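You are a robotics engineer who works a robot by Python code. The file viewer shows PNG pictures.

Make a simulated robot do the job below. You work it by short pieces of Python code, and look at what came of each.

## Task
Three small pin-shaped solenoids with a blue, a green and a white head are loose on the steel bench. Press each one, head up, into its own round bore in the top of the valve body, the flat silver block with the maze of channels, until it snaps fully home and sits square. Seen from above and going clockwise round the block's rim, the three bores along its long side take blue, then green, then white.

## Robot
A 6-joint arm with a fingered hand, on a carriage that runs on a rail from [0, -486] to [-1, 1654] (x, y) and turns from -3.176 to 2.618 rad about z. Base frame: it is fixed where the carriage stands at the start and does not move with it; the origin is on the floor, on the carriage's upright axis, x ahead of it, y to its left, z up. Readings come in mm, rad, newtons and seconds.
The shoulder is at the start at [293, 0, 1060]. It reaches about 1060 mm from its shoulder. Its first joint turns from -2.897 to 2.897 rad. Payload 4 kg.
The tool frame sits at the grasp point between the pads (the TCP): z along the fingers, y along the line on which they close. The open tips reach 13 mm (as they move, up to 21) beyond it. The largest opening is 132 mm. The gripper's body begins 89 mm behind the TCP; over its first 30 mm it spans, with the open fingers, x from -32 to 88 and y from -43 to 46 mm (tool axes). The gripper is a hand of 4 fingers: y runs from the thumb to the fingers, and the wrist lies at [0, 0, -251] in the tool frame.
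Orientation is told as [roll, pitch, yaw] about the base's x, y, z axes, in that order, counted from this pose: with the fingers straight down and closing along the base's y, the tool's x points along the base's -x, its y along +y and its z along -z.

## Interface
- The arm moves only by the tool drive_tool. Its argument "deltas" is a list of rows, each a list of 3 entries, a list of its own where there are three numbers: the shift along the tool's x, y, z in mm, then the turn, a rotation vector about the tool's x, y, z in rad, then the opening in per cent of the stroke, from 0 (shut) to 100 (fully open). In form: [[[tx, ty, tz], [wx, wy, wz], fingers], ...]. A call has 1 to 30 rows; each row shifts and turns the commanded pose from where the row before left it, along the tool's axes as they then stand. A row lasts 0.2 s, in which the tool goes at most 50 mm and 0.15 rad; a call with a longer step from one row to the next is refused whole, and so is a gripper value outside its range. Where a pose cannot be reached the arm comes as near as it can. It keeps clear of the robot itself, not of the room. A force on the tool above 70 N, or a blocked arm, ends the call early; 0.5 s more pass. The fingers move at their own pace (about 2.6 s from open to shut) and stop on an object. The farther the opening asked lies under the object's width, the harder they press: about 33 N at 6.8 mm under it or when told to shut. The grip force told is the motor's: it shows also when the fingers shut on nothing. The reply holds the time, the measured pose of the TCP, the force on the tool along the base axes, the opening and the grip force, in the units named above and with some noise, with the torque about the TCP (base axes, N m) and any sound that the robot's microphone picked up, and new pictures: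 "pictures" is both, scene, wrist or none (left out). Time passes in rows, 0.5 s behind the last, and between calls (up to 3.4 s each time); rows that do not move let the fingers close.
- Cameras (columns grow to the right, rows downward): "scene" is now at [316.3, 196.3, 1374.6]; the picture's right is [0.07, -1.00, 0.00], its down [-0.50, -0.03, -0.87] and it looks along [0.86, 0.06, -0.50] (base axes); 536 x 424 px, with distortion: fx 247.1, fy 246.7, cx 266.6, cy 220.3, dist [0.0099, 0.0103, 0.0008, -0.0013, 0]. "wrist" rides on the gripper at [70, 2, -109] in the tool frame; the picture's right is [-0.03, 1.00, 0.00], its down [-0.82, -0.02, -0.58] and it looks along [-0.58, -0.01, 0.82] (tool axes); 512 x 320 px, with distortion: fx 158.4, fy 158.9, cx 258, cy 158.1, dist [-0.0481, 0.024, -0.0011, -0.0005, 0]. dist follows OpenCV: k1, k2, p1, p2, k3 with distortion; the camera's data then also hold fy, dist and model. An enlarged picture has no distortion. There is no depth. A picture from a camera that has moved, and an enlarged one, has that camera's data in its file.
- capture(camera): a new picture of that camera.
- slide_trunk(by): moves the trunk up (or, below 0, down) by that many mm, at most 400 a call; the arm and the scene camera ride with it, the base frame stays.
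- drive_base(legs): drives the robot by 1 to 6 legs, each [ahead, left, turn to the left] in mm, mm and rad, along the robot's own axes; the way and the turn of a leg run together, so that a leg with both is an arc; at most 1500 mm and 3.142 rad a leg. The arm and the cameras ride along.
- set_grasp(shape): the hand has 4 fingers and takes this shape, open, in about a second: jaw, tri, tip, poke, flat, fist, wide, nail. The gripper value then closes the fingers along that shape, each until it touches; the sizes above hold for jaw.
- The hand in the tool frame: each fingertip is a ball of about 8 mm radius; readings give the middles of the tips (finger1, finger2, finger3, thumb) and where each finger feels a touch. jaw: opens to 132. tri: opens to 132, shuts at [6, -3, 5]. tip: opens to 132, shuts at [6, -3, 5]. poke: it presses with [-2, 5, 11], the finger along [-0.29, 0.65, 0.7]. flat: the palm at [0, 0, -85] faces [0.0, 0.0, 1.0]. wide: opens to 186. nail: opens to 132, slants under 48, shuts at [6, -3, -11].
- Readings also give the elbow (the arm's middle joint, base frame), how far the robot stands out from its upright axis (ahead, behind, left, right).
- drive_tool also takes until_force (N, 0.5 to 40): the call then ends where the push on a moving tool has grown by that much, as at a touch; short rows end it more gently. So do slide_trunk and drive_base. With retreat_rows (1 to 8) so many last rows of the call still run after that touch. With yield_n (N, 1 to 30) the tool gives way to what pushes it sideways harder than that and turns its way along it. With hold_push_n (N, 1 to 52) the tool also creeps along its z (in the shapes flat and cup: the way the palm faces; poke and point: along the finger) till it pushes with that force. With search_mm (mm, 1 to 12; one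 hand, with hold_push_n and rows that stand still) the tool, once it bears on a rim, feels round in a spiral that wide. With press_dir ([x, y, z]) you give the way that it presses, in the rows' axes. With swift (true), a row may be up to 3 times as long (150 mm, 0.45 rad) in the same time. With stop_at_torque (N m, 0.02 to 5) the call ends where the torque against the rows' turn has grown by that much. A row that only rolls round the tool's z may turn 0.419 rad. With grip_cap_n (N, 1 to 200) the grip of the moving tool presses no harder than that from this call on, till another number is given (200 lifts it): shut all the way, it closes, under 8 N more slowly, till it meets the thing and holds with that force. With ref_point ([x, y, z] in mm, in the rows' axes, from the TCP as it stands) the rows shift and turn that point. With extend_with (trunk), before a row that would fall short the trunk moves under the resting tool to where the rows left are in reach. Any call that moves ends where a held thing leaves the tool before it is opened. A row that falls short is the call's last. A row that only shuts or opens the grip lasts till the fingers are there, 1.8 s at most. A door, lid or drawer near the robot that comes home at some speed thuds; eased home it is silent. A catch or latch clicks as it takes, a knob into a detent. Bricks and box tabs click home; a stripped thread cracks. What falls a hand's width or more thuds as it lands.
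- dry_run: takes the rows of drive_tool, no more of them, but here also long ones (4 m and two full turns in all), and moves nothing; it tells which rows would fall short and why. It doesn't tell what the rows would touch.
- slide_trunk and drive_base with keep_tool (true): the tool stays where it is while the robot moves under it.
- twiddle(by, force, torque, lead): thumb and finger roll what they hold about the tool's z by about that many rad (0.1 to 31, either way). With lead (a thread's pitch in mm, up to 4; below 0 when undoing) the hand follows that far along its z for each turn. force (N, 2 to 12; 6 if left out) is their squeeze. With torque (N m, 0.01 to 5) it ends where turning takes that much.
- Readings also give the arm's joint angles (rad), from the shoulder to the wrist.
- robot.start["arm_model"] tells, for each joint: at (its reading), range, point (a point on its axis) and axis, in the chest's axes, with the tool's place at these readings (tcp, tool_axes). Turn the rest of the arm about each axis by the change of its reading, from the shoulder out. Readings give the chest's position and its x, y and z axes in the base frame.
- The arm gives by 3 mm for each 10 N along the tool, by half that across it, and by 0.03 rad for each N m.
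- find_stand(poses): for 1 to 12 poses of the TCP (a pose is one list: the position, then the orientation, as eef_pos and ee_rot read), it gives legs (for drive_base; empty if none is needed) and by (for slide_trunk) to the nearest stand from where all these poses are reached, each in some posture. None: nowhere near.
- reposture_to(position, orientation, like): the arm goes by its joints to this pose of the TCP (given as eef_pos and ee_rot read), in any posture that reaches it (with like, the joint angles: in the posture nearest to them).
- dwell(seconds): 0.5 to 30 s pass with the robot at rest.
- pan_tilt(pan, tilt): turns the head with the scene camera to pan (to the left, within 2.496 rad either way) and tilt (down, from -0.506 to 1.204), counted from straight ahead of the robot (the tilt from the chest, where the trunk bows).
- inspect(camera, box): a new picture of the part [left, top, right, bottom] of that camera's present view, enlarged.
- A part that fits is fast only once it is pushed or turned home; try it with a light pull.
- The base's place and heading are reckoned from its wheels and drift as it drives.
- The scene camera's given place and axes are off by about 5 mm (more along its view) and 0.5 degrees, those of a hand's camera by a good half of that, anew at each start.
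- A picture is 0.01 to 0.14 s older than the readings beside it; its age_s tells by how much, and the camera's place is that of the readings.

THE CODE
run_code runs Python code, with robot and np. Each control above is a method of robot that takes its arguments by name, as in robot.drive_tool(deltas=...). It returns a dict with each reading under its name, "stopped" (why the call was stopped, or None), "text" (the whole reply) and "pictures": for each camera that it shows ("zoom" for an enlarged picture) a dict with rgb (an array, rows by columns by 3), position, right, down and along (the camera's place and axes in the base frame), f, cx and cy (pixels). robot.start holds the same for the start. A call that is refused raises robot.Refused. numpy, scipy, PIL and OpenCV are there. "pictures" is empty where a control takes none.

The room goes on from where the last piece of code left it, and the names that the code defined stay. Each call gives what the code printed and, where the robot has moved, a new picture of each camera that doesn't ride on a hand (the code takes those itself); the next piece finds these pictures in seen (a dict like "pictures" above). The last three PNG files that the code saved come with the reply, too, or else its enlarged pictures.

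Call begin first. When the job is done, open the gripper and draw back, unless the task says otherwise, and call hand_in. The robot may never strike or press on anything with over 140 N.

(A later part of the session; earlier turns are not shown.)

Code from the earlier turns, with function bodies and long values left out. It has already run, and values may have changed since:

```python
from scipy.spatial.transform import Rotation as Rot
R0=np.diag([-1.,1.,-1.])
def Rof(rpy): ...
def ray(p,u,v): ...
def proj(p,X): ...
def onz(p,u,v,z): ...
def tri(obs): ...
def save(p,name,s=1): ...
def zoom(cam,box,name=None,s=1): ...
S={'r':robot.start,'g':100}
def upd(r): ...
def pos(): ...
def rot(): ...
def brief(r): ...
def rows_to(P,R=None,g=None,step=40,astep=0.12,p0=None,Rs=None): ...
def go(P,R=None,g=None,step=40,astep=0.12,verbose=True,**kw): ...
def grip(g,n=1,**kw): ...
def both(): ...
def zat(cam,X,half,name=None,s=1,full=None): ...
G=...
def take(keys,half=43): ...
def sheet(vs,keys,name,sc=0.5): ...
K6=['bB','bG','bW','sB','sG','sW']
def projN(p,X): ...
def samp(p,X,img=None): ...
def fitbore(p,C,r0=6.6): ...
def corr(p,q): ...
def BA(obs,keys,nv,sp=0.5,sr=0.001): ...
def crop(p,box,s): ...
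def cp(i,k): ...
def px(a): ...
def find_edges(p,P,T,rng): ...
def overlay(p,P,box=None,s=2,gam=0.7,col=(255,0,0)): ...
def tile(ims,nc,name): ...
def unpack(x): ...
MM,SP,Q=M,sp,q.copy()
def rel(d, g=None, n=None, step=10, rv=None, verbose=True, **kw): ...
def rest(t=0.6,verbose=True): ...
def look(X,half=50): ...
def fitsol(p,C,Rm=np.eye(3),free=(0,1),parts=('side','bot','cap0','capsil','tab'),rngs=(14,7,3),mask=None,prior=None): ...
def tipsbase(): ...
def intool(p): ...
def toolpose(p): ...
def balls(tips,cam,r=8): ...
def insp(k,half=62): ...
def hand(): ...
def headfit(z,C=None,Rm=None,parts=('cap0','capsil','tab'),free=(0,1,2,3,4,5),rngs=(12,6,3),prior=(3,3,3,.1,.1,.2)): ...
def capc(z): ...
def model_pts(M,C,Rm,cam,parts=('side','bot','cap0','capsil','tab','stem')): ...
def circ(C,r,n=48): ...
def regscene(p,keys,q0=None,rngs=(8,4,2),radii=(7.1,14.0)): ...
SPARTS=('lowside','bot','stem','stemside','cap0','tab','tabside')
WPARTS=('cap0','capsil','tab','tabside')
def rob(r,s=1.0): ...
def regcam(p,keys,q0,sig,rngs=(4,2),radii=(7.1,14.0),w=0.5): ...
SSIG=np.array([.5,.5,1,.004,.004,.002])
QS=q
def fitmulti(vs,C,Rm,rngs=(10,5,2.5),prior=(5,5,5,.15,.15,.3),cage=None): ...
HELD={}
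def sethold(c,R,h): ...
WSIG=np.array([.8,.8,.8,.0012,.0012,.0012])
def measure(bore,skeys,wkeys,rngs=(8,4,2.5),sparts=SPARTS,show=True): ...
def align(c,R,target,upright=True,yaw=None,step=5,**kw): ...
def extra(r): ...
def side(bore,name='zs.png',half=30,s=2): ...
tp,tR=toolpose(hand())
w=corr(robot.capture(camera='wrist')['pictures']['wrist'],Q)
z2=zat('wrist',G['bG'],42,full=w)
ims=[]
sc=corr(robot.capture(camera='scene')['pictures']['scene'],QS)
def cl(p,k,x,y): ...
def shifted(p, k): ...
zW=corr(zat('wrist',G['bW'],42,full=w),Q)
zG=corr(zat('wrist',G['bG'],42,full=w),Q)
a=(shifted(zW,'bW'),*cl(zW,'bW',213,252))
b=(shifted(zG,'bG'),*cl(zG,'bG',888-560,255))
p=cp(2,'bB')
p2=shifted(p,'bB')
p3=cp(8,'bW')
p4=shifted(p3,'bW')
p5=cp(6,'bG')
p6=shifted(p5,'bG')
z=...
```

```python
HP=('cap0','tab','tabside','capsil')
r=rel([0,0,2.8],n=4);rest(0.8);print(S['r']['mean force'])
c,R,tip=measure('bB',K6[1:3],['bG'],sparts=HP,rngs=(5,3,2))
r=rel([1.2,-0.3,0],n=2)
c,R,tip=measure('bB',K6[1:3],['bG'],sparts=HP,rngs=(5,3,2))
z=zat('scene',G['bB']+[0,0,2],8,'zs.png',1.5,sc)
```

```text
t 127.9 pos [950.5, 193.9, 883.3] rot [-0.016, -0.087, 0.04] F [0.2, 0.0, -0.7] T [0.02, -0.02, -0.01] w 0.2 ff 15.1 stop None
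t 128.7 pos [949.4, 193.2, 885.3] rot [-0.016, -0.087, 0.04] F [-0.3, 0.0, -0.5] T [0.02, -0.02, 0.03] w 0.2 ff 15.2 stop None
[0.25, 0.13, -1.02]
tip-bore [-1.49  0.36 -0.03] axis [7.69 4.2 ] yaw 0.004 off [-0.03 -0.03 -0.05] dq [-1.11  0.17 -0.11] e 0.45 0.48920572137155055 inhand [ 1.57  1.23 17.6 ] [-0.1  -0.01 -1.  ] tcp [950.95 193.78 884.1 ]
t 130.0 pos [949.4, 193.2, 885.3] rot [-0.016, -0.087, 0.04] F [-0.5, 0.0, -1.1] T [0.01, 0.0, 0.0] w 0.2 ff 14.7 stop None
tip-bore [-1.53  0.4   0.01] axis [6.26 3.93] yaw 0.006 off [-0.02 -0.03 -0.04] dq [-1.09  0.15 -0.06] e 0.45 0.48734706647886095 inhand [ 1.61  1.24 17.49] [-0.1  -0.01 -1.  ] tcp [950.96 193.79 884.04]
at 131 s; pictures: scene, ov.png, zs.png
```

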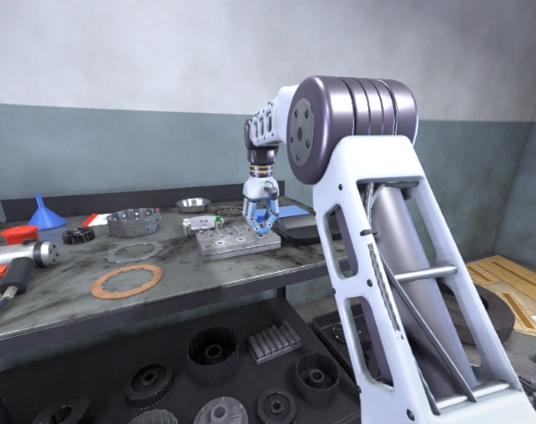

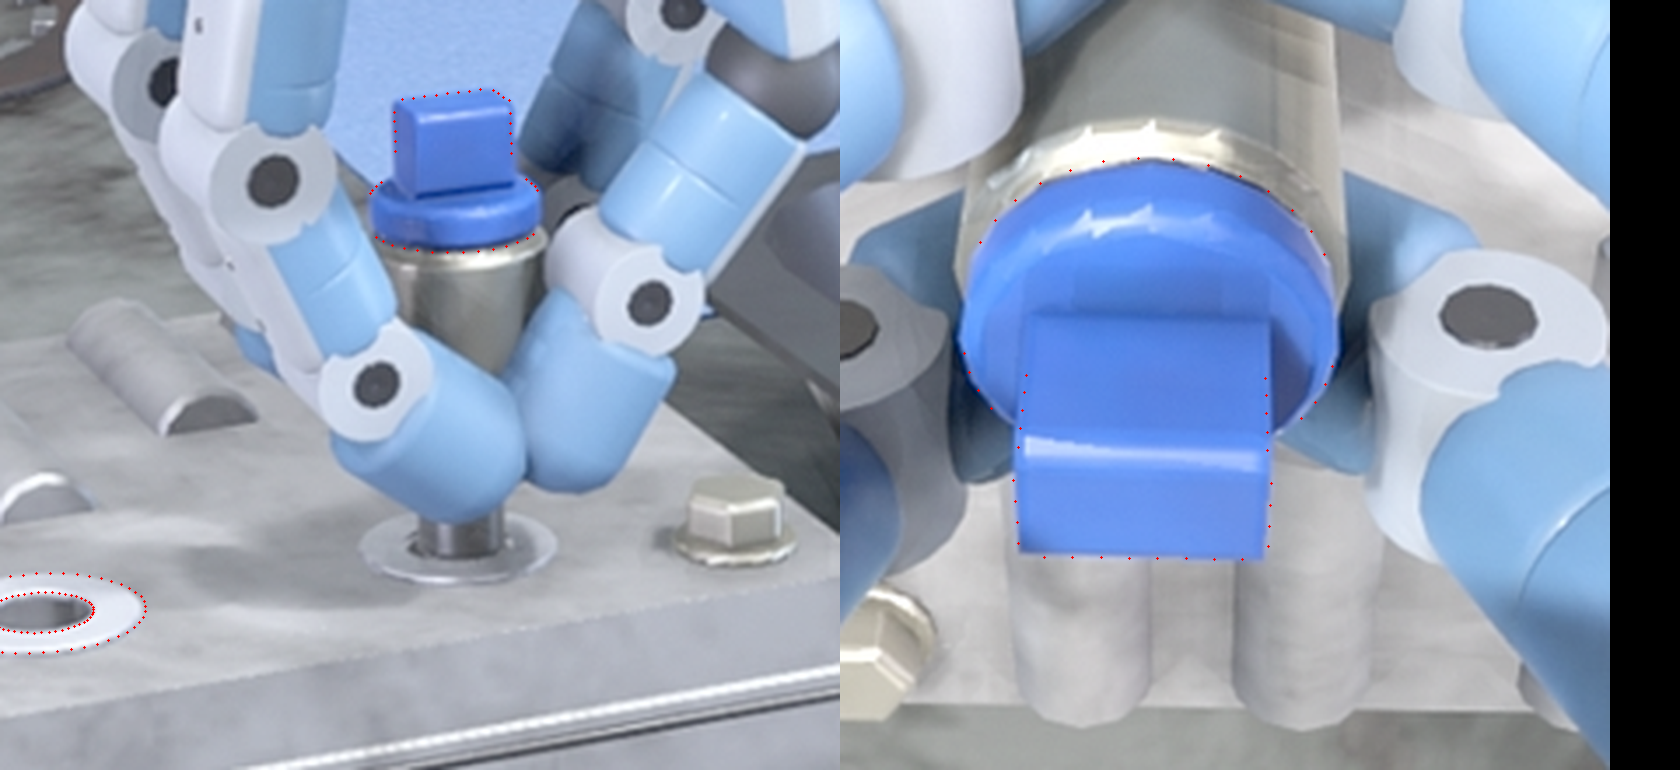

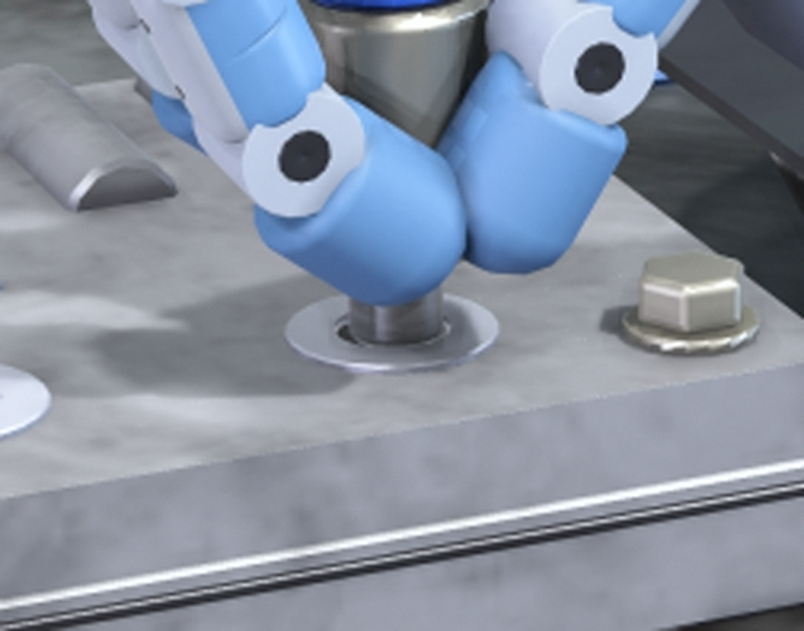

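```python
def measure(bore,skeys,wkeys,rngs=(8,4,2.5),sparts=SPARTS,show=True,wait=0.8):
    if wait: rest(wait,False)
    sc=robot.capture(camera='scene')['pictures']['scene']
    zs=zat('scene',[952,G[bore][1]*0.7+254*0.3,885],44,full=sc)
    zc,q,P,e=regcam(zs,skeys,QS,SSIG)
    h=hand();raw=toolpose(h)[0];dq=np.zeros(6);ew=None;ims=[]
    if wkeys:
        w=corr(robot.capture(camera='wrist')['pictures']['wrist'],Q)
        zz=corr(zat('wrist',np.mean([G[k] for k in wkeys],0),43 if len(wkeys)==1 else 80,full=w),Q)
        zz,dq,Pw,ew=regcam(zz,wkeys,np.zeros(6),WSIG,rngs=(10,5,2));h=corr(h,dq);ew=round(ew,2)
        ims=[overlay(zz,Pw,s=3)]
    tp,tR=toolpose(h)
    c,R,off,sd=fitmulti([(zc,sparts,0.7,0.1),(h,WPARTS,1.5,0.4 if wkeys else 0.8)],tp+tR@HELD['c'],tR@HELD['R'],rngs=rngs)
    sethold(c+off[1],R,h)
    tip=c-MM['ls']*R[:,2]
    print('tip-bore',tip-G[bore],'axis',R[:2,2]*1000,'yaw',round(Rot.from_matrix(R).as_rotvec()[2],3),'off',off[1],'e',round(e,2),ew,'inhand',HELD['c'],HELD['R'][:,2],'tcp',tp,'raw',raw)
    if show:
        u,v=projN(zc,c)[0];u=int(u);v=int(v)
        a=overlay(zc,np.vstack([P,model_pts(MM,c,R,zc['position'],sparts)[0]]),[u-80,v-130,u+70,v+70],3.2)
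        b=overlay(h,model_pts(MM,c+off[1],R,h['position'],WPARTS)[0],[165,90,345,320],2.7);tile([a,b]+ims,3,'ov.png')
    return c,R,tip
c,R,tip=measure('bB',K6[1:3],['bW'],sparts=HP+('stem',),rngs=(5,3,2))
r=rel([1.0,-0.2,1.0],n=1);print(r['joint angles'])
c,R,tip=measure('bB',K6[1:3],['bW'],sparts=HP+('stem',),rngs=(5,3,2))
z=zat('scene',G['bB']+[0,0,2],8,'zs.png',1.5,sc)
```

```text
tip-bore [-0.19  0.11 -0.05] axis [-10.19   3.96] yaw -0.003 off [-0.05 -0.15  0.06] e 0.45 0.66 inhand [ 0.42  1.17 18.17] [-0.08 -0.01 -1.  ] tcp [950.79 193.41 884.66] raw [950.86 194.92 883.77]
t 132.1 pos [952.5, 192.7, 884.5] rot [-0.016, -0.088, 0.04] F [-0.1, 0.0, -0.8] T [-0.01, -0.05, -0.02] w 0.2 ff 15.5 stop None
[0.131, 0.538, 0.0, 1.108, 0.0, 1.405, -1.744]
tip-bore [ 2.18 -0.88  0.38] axis [-11.86  -2.19] yaw -0.012 off [-0.11 -0.42  0.16] e 0.45 0.5 inhand [-0.46  1.42 19.1 ] [-0.08 -0.02 -1.  ] tcp [952.14 191.77 886.04] raw [952.74 192.38 885.05]
at 133 s; pictures: scene, ov.png, zs.png
```

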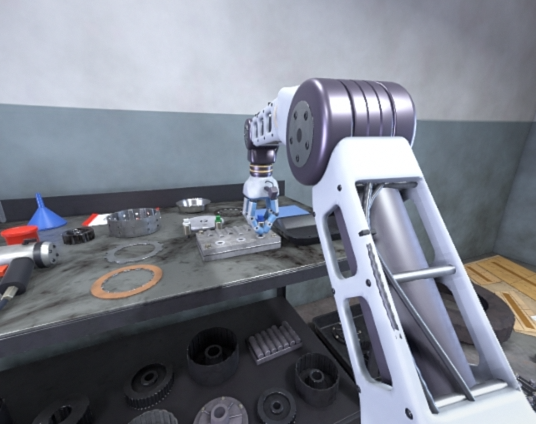

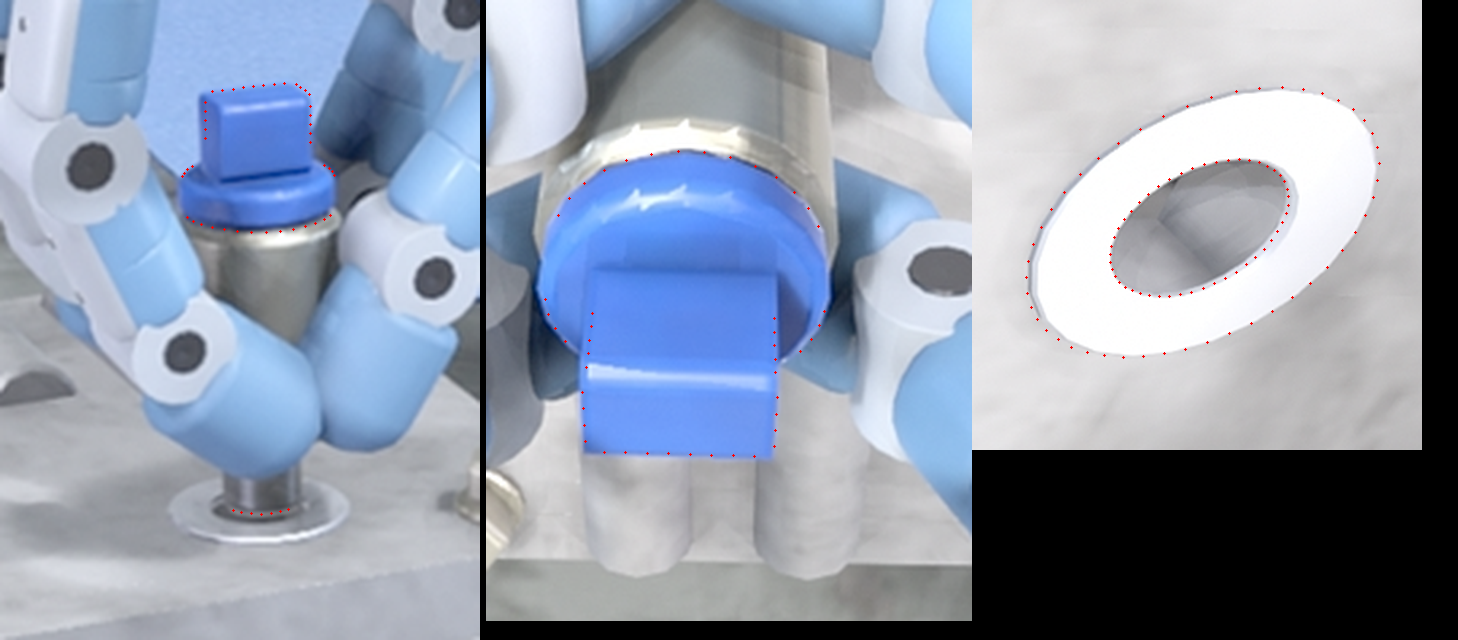

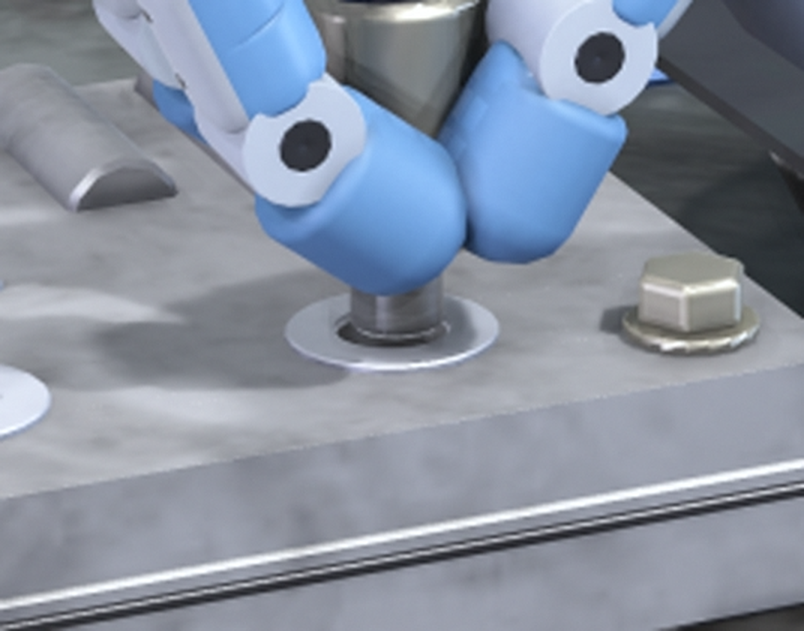

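```python
r=rel([-0.3,0.4,-4.5],n=9,until_force=2);extra(r);r=rest(1);extra(r)
c,R,tip=measure('bB',K6[1:3],['bW'],sparts=HP,rngs=(8,4,2))
z=zat('scene',G['bB']+[0,0,2],8,'zs.png',1.5,sc)
```

```text
t 135.1 pos [952.6, 193.7, 881.0] rot [-0.016, -0.087, 0.04] F [-0.3, 0.3, -1.2] T [0.01, 0.01, 0.02] w 0.2 ff 14.9 stop None
t 136.1 pos [952.7, 193.7, 880.8] rot [-0.016, -0.087, 0.04] F [0.1, 0.2, -1.0] T [0.03, 0.0, 0.03] w 0.2 ff 14.7 stop None
    ['mean force: [0.24, 0.05, -1.23]']
tip-bore [ 1.42  0.34 -3.89] axis [-6.58  1.95] yaw -0.006 off [-0.11 -0.47  0.17] e 0.46 0.51 inhand [-0.35  1.3  19.19] [-0.08 -0.01 -1.  ] tcp [951.57 193.16 881.88] raw [952.18 194.04 881.13]
at 137 s; pictures: scene, ov.png, zs.png
```

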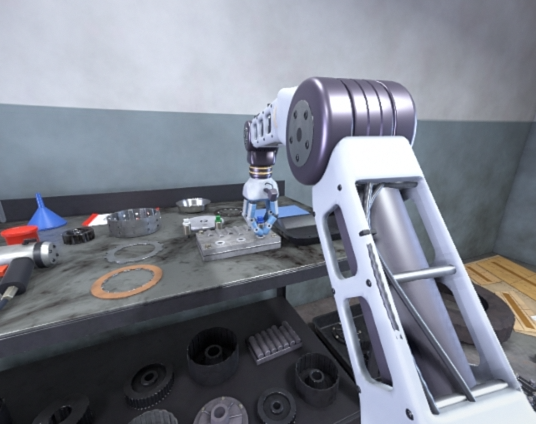

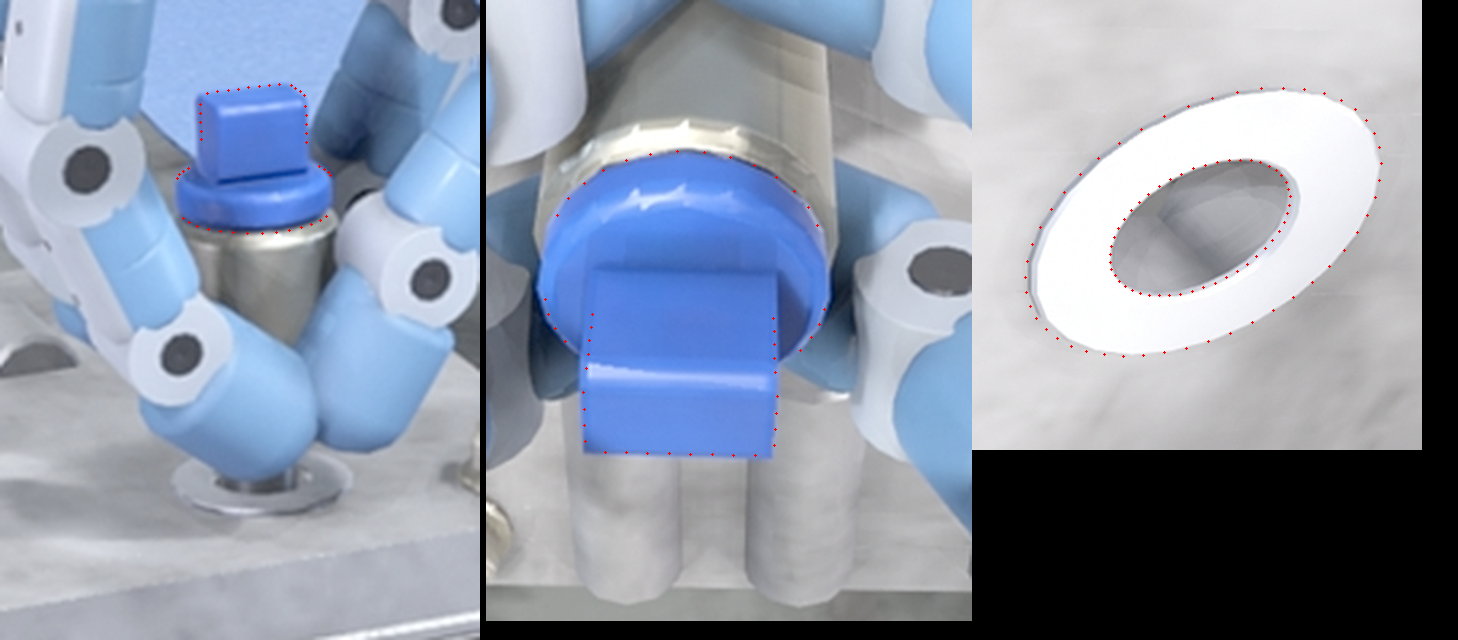

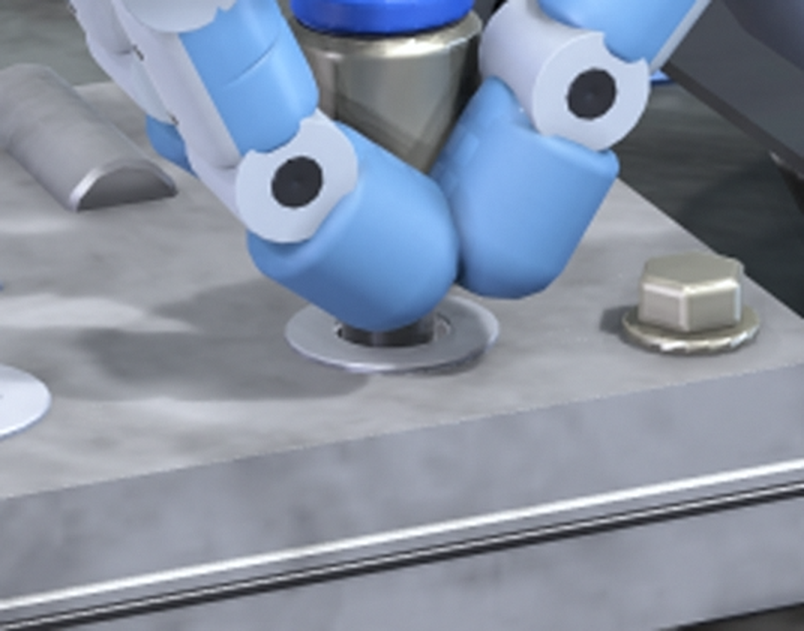

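```python
r=rel([-0.2,-0.2,-9],n=14,until_force=2);extra(r);r=rest(1);extra(r)
HELD['c']=HELD['c']+1*HELD['R'][:,2]
c,R,tip=measure('bB',K6[1:3],['bW'],sparts=HP,rngs=(8,4,2))
z=side('bB',half=16,s=1.5)
```

```text
t 139.9 pos [952.0, 194.3, 872.5] rot [-0.016, -0.087, 0.04] F [0.4, 0.7, -0.9] T [0.0, -0.04, -0.02] w 0.2 ff 14.8 stop None
t 140.9 pos [952.1, 194.3, 872.7] rot [-0.016, -0.087, 0.04] F [0.6, -0.7, -1.6] T [0.05, 0.01, 0.0] w 0.2 ff 14.8 stop None
    ['mean force: [-0.02, 0.26, -1.3]']
tip-bore [  0.81  -1.22 -12.34] axis [10.92 -2.98] yaw 0.0 off [-0.16 -0.54  0.13] e 0.46 0.51 inhand [ 0.09  1.41 19.47] [-0.1  -0.02 -1.  ] tcp [951.58 191.35 873.7 ] raw [951.28 191.79 872.05]
at 142 s; pictures: scene, ov.png, zs.png
```

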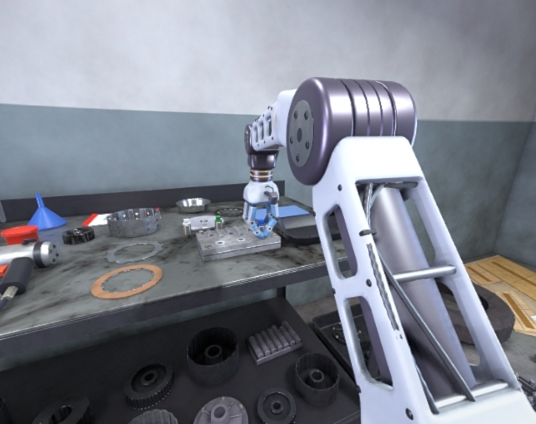

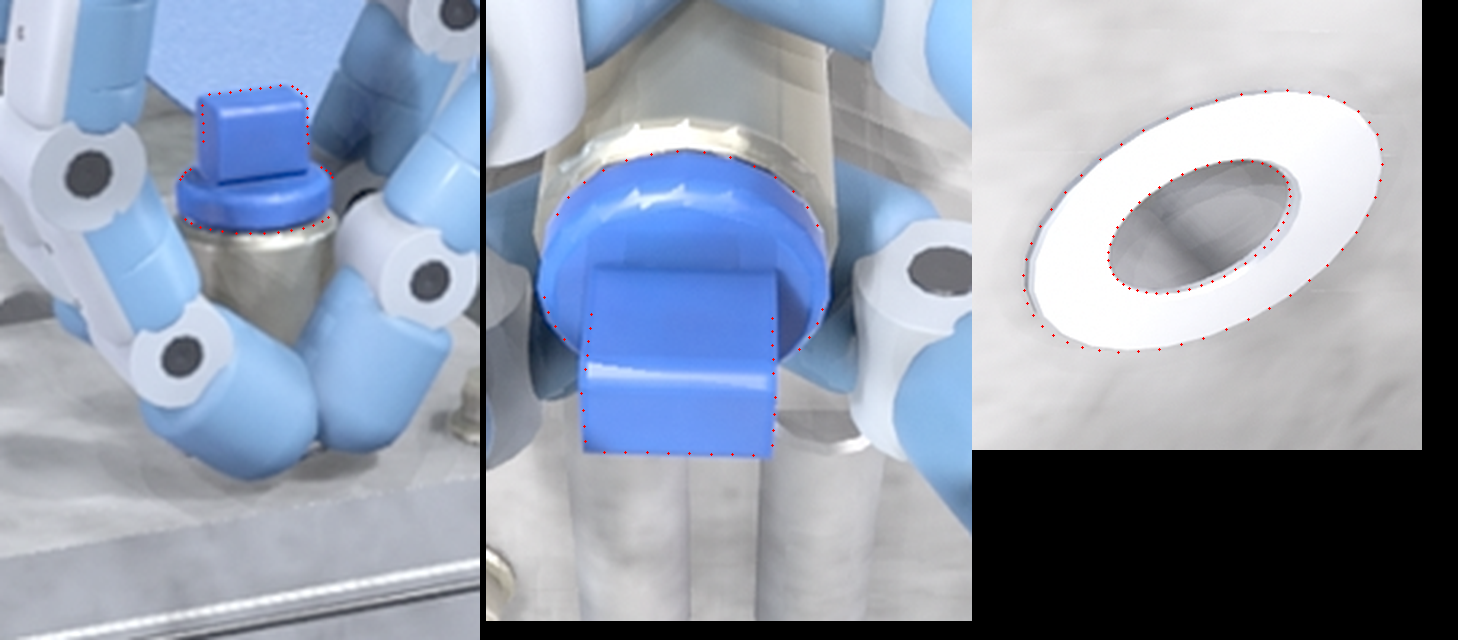

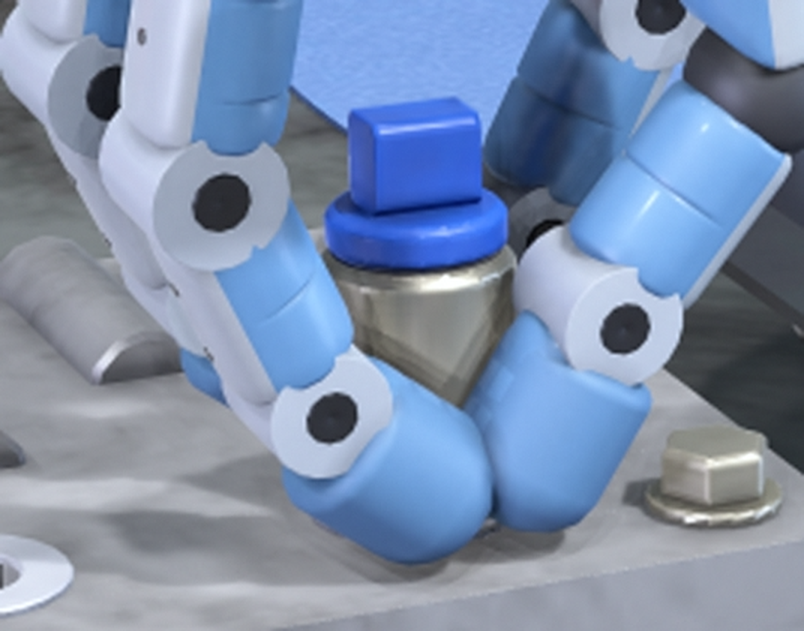

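```python
r=rel([0,0.2,-2.5],n=5,until_force=2);extra(r);r=rest(1);extra(r)
c,R,tip=measure('bB',K6[1:3],['bW'],sparts=HP,rngs=(8,4,2),show=False)
r=grip(12,2);extra(r);r=grip(30,2);extra(r);brief(r)
c,R,tip=measure('bB',K6[2:3],['bW'],sparts=HP+('bot',),rngs=(8,4,2))
z=side('bB',half=16,s=1.5)
```

```text
t 143.3 pos [952.1, 192.5, 870.8] rot [-0.016, -0.087, 0.04] F [0.0, 0.3, 0.3] T [0.0, -0.01, -0.02] w 0.2 ff 15.2 stop stopped in row 5: the force on the tool changed by as much as was asked; the commanded pose now lies on the row's line, as far along as the tool got
    ["stopped in row 5: the force on the tool changed by as much as was asked; the commanded pose now lies on the row's line, as far along as the tool got"]
t 144.3 pos [952.1, 192.5, 870.9] rot [-0.016, -0.087, 0.04] F [-0.9, -0.3, 1.1] T [0.03, 0.0, 0.01] w 0.2 ff 15.4 stop None
    ['mean force: [-0.89, -0.17, 0.17]']
tip-bore [  0.94  -0.84 -13.17] axis [-4.48  2.79] yaw -0.003 off [-0.15 -0.56  0.17] e 0.26 0.5 inhand [-0.24  1.31 19.2 ] [-0.08 -0.01 -1.  ] tcp [951.19 191.87 872.63] raw [952.13 192.7  871.97]
    ['mean force: [-0.42, -0.14, -0.12]']
    ['mean force: [-0.7, 4.37, 1.12]', 'touch: [-, -, -, [16.3, -29.9, 8.8]]']
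t 147.7 pos [952.2, 195.1, 871.7] rot [-0.015, -0.087, 0.039] F [-2.1, 7.5, 4.9] T [-0.06, 0.11, -0.21] w 39.3 ff 0.0 stop None
tip-bore [  1.77   0.17 -12.88] axis [-14.69   5.14] yaw 0.048 off [0.14 0.25 0.12] e 0.35 0.52 inhand [-0.91 -1.56 21.57] [-0.07 -0.01 -1.  ] tcp [951.19 196.6  875.11] raw [951.34 197.6  874.  ]
at 149 s; pictures: scene, ov.png, zs.png
```

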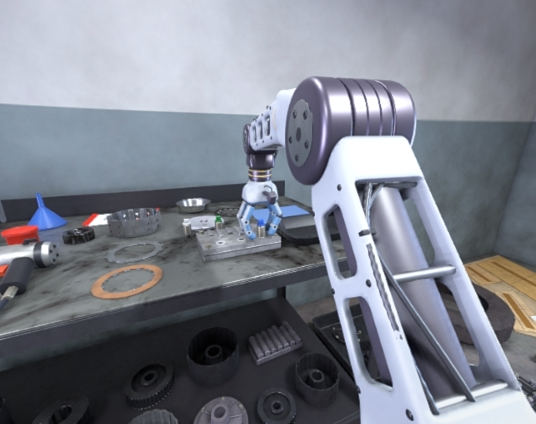

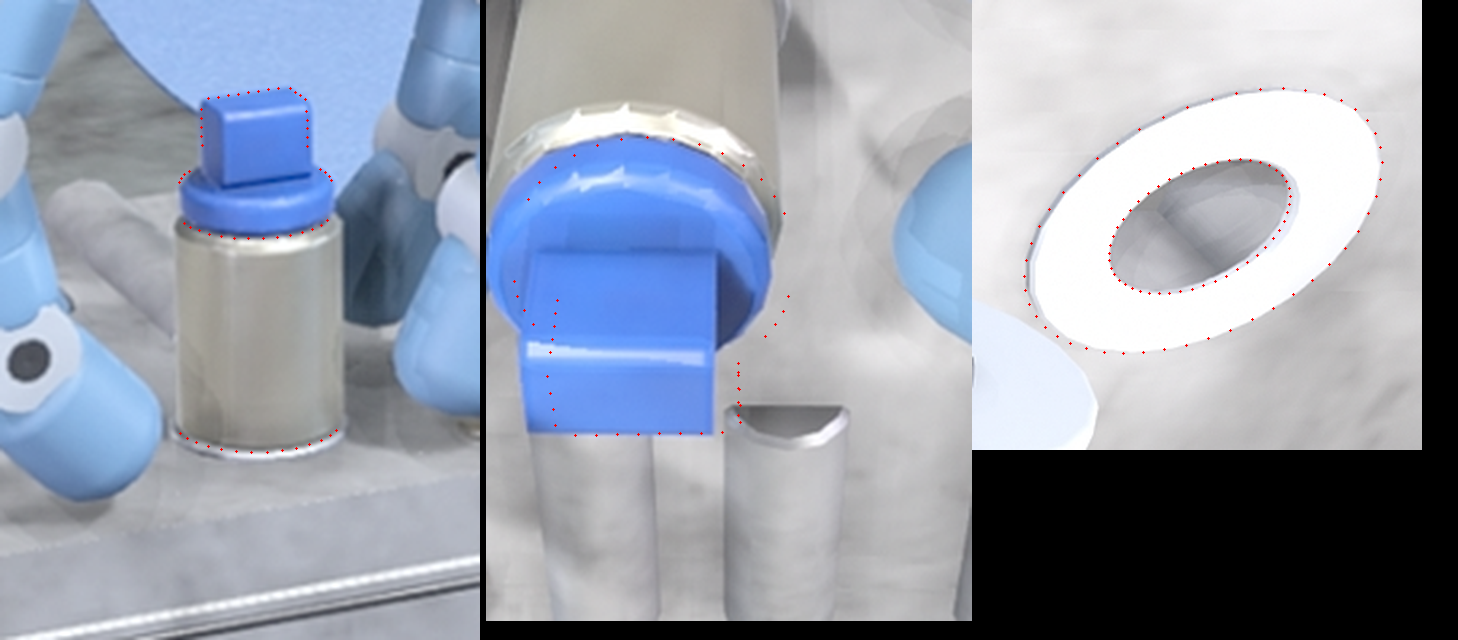

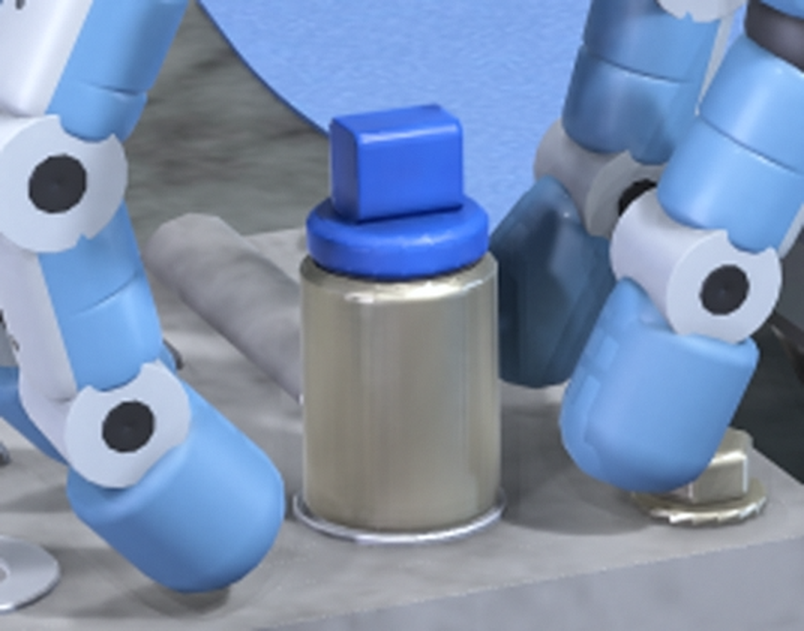

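```python
r=rel([0,0,12],g=26,n=3);extra(r)
r=rel([0,0,48],step=10);extra(r)
r=go([G['bB'][0]-18,G['bB'][1],935],R0,step=8,astep=0.04)
r=grip(0,3,grip_cap_n=200);rest(0.6)
HELD['R']=np.eye(3)
def standing(k,show=True,C=None):
    sc=robot.capture(camera='scene')['pictures']['scene']
    zs=zat('scene',[952,254,880],44,full=sc)
    free=[b for b in K6[:3] if b not in FILLED]
    if free: zc,q,P,e=regcam(zs,free,QS,SSIG)
    else: zc=corr(zs,QS)
    c,R,off,sd=fitmulti([(zc,('side','bot','cap0','tab','tabside'),0.7,0.01)],G[k] if C is None else C,np.eye(3),rngs=(4,2.5),prior=(.7,.7,3,.05,.05,.2))
    print(k,'can bottom - bore',c-G[k],'axis',R[:2,2]*1000)
    if show:
        u,v=projN(zc,c)[0];u=int(u);v=int(v)
        overlay(zc,model_pts(MM,c,R,zc['position'],('side','bot','cap0','tab','tabside'))[0],[u-90,v-190,u+90,v+30],4).save('ov.png')
    return c,R
FILLED=['bB']
c,R=standing('bB')
w,z=look(G['bB']+[0,0,45],60);save(z,'w.png',1.5);print(toolpose(z)[0])
```

```text
t 149.5 pos [951.8, 193.3, 882.9] rot [-0.016, -0.089, 0.041] F [0.5, 0.4, 0.3] T [0.04, 0.0, 0.0] w 35.3 ff 0.1 stop None
t 150.9 pos [952.9, 192.7, 932.3] rot [-0.016, -0.089, 0.041] F [0.7, -0.4, -0.2] T [0.01, 0.01, 0.02] w 35.3 ff 0.0 stop None
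t 152.0 pos [933.1, 193.6, 935.2] rot [-0.001, -0.003, 0.006] F [1.4, -0.6, -0.5] T [-0.01, 0.05, -0.05] w 35.3 ff 0.1 stop None
t 155.0 pos [933.3, 193.6, 935.2] rot [-0.001, -0.003, 0.006] F [-0.7, -0.2, 0.8] T [-0.01, -0.01, 0.04] w 0.0 ff 32.5 stop None
bB can bottom - bore [0.13 0.17 0.76] axis [-22.71  12.42]
[933.89 193.26 935.72]
at 155 s; pictures: scene, ov.png, w.png
```

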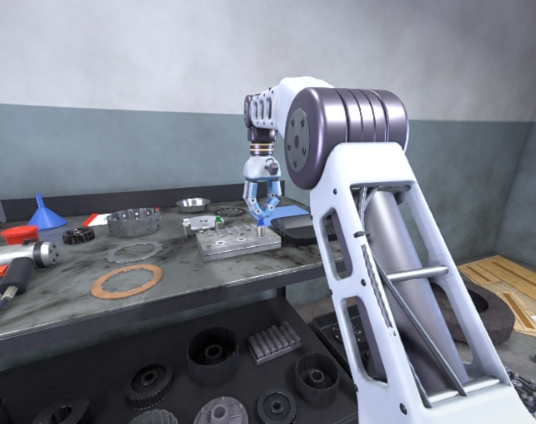

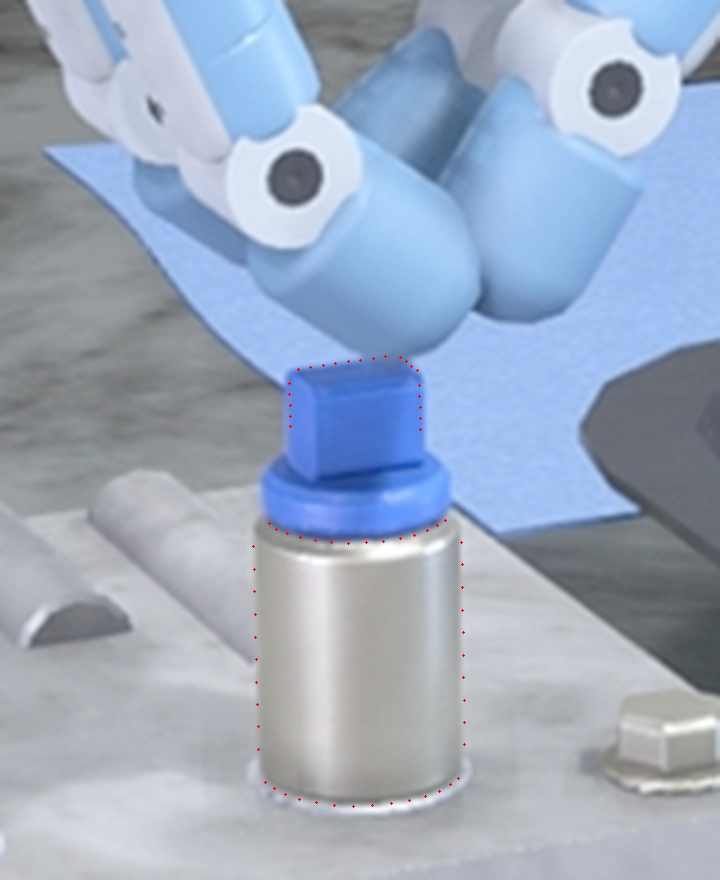

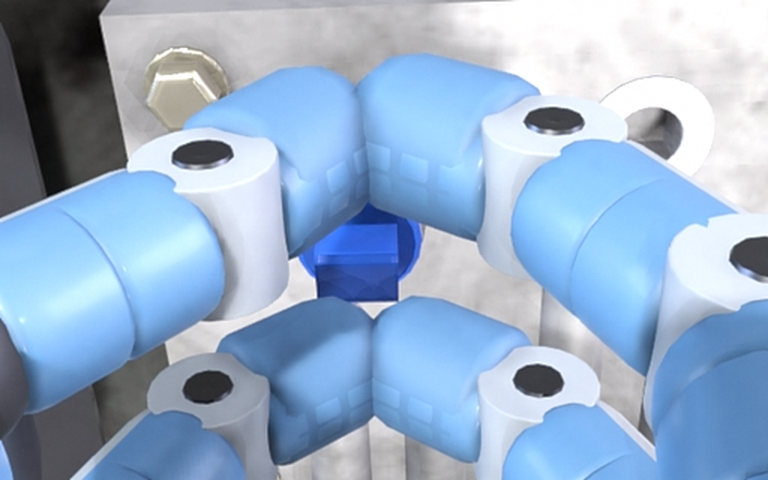

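```python
tp,tR=toolpose(z)
X=onz(z,357/1.5,281/1.5,G['bB'][2]+50.9);print(X,tR.T@(X-tp))
Y=onz(intool(z),375/1.5,340/1.5,6);print('seam',Y,S['r']['fingertips'])
d=X-(tp+tR@np.array([-18,Y[1],0]));print(d)
r=rel([d[0],d[1],-10],n=4)
r=rel([0,0,-14],n=14,until_force=5);extra(r);r=rest(0.5);extra(r)
z=side('bB',half=16,s=1.5)
```

```text
[953.44 192.43 904.26] [-19.39  -1.    31.55]
seam [-12.96   2.32   6.  ] [[17.8, 5.3, 4.2], [-18.4, 6.5, 3.4], [-18.2, -3.1, 5.9], [18.2, -4.5, 3.8]]
[  1.56  -3.24 -31.55]
t 156.3 pos [935.1, 192.0, 924.6] rot [-0.001, -0.005, -0.002] F [-0.3, 0.3, 0.6] T [0.01, 0.01, 0.0] w 0.0 ff 32.7 stop None
t 158.7 pos [935.7, 190.9, 920.3] rot [-0.001, -0.006, -0.002] F [-0.4, -0.4, 4.5] T [-0.02, -0.05, -0.02] w 0.0 ff 33.0 stop stopped in row 10: the force on the tool changed by as much as was asked; the commanded pose now lies on the row's line, as far along as the tool got
    ['heard: snap', "stopped in row 10: the force on the tool changed by as much as was asked; the commanded pose now lies on the row's line, as far along as the tool got"]
t 159.2 pos [935.7, 190.9, 920.3] rot [-0.001, -0.006, -0.002] F [-0.2, -0.1, 2.4] T [0.01, -0.03, 0.04] w 0.0 ff 32.5 stop None
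    ['mean force: [0.59, 0.19, 3.61]']
at 159 s; pictures: scene, zs.png
```

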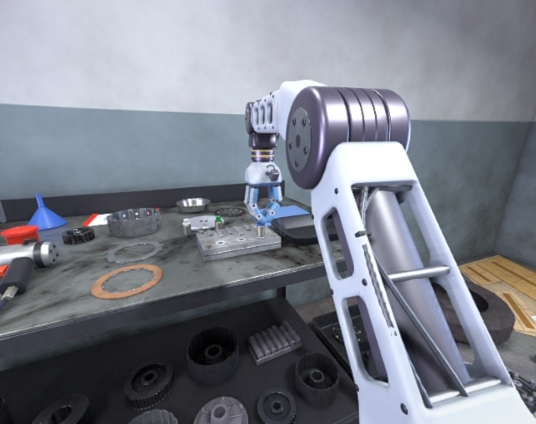

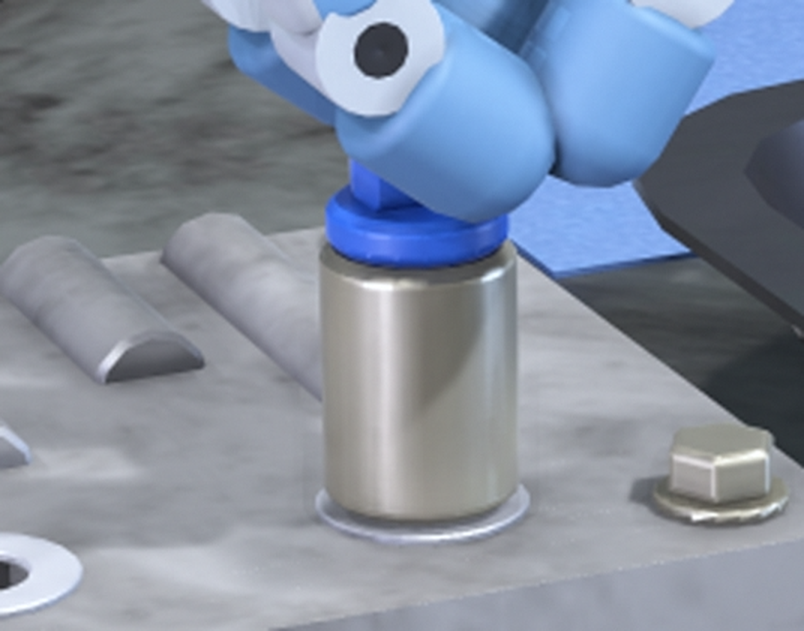

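```python
c,R=standing('bB',False)
r=rel([0,0,-8],n=12,until_force=12);extra(r);r=rest(0.5);extra(r)
z=side('bB',name='zs0.png',half=16,s=1.5)
c,R=standing('bB',False)
r=rel([0,0,25],n=5);extra(r);rest(0.6)
c,R=standing('bB')
z=side('bB',half=16,s=1.5)
```

```text
bB can bottom - bore [0.15 0.27 0.69] axis [-25.88  17.61]
t 161.8 pos [934.5, 190.8, 920.6] rot [0.003, -0.008, -0.005] F [-0.2, 0.5, 1.6] T [0.01, -0.03, 0.0] w 0.0 ff 33.4 stop stopped in row 10: the force on the tool changed by as much as was asked; the commanded pose now lies on the row's line, as far along as the tool got
    ["stopped in row 10: the force on the tool changed by as much as was asked; the commanded pose now lies on the row's line, as far along as the tool got"]
t 162.3 pos [934.7, 191.1, 920.6] rot [0.006, -0.001, 0.001] F [0.2, -1.5, 2.2] T [-0.03, -0.05, -0.03] w 0.0 ff 32.1 stop None
    ['mean force: [-0.27, -0.09, 1.81]']
bB can bottom - bore [0.09 0.2  0.11] axis [-2.74 11.03]
t 163.5 pos [936.1, 191.1, 944.3] rot [0.006, 0.0, 0.003] F [0.0, 0.5, 0.5] T [0.01, 0.0, -0.02] w 0.0 ff 33.2 stop None
t 164.1 pos [936.0, 191.0, 944.0] rot [0.006, 0.0, 0.003] F [-0.6, 0.1, -0.8] T [-0.06, -0.02, 0.02] w 0.0 ff 32.6 stop None
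bB can bottom - bore [0.18 0.46 0.98] axis [-43.73  14.7 ]
at 164 s; pictures: scene, zs0.png, ov.png, zs.png
```

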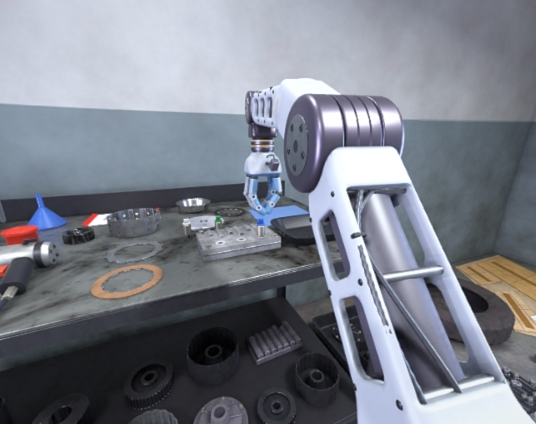

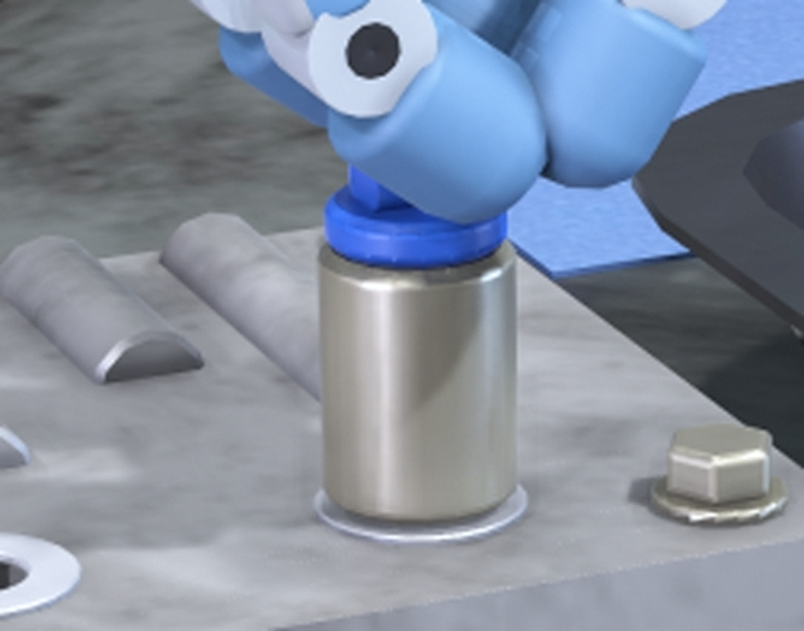

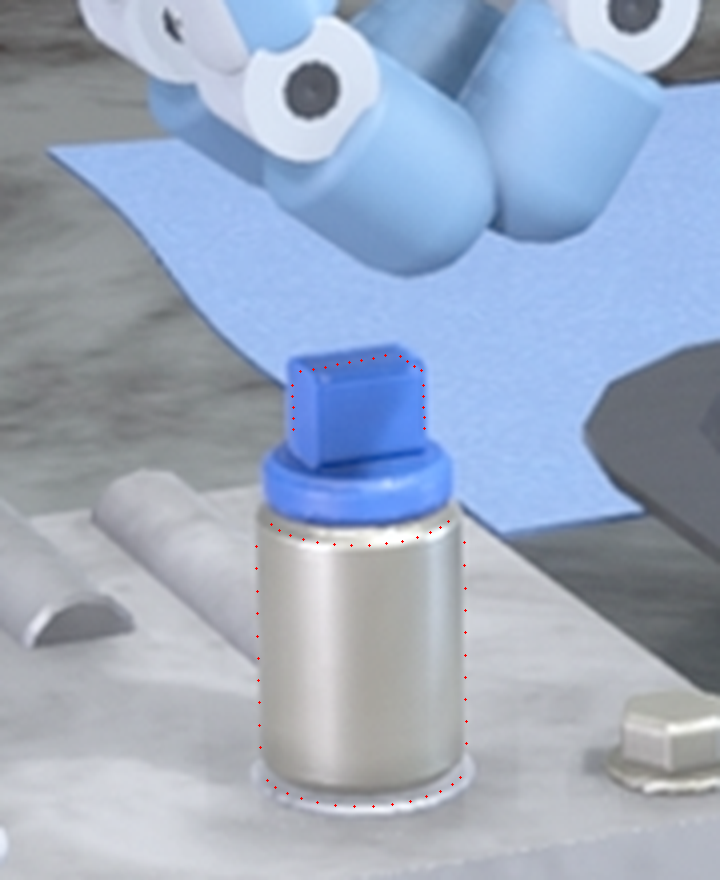

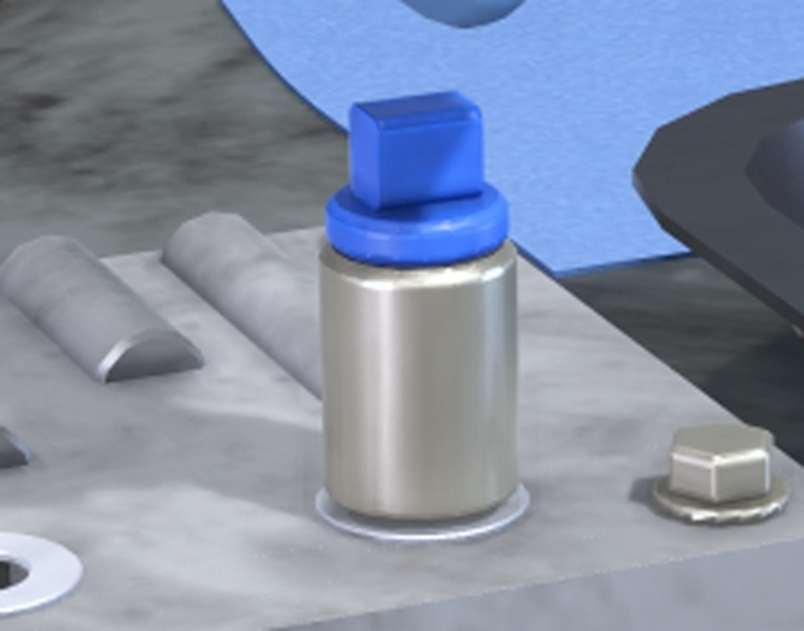

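```python
sc=corr(robot.capture(camera='scene')['pictures']['scene'],QS)
def fixz(k):
    u,v=projN(sc,G[k]+[0,0,25])[0];u=round(u);v=round(v)
    p=corr(zoom('scene',[u-22,v-17,u+22,v+18]),QS);return p
def strip(p,k,s=4):
    u,v=projN(p,G[k])[0];u=int(round(u));v=int(round(v));return crop(p,(u-50,v-130,u+50,v+25),s)
a=fixz('bB')
r=rel([-0.5,0,-19],n=5)
r=rel([0,0,-9],n=9,until_force=3);extra(r)
r=upd(robot.drive_tool(deltas=[[[0,0,0],[0,0,0],0]]*12,hold_push_n=25));brief(r);extra(r)
b=fixz('bB')
r=rel([0,0,30],n=8);extra(r);rest(0.6)
c_=fixz('bB')
tile([strip(p,'bB') for p in (a,b,c_)],3,'ov.png')
```

```text
t 165.5 pos [933.9, 190.7, 925.8] rot [0.006, 0.0, 0.003] F [1.6, 0.1, -1.5] T [0.01, 0.02, 0.0] w 0.0 ff 32.9 stop None
t 167.8 pos [934.5, 191.3, 920.5] rot [0.006, 0.0, 0.003] F [-0.5, -0.5, 0.6] T [0.02, 0.04, 0.04] w 0.0 ff 32.8 stop stopped in row 9: the force on the tool changed by as much as was asked; the commanded pose now lies on the row's line, as far along as the tool got
    ["stopped in row 9: the force on the tool changed by as much as was asked; the commanded pose now lies on the row's line, as far along as the tool got"]
t 170.4 pos [935.9, 191.2, 920.1] rot [0.006, -0.022, 0.003] F [-1.9, 1.8, 24.8] T [0.06, -0.36, -0.01] w 0.0 ff 32.9 stop None
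    ['mean force: [-1.67, 0.55, 21.75]']
t 172.3 pos [935.0, 191.5, 936.3] rot [0.003, 0.0, -0.005] F [0.5, -0.3, -0.5] T [0.02, -0.03, 0.0] w 0.0 ff 32.7 stop None
t 172.9 pos [934.8, 191.6, 936.3] rot [0.003, 0.0, -0.005] F [-0.4, -0.1, 0.5] T [-0.01, 0.01, -0.01] w 0.0 ff 32.7 stop None
at 173 s; pictures: scene, ov.png
```

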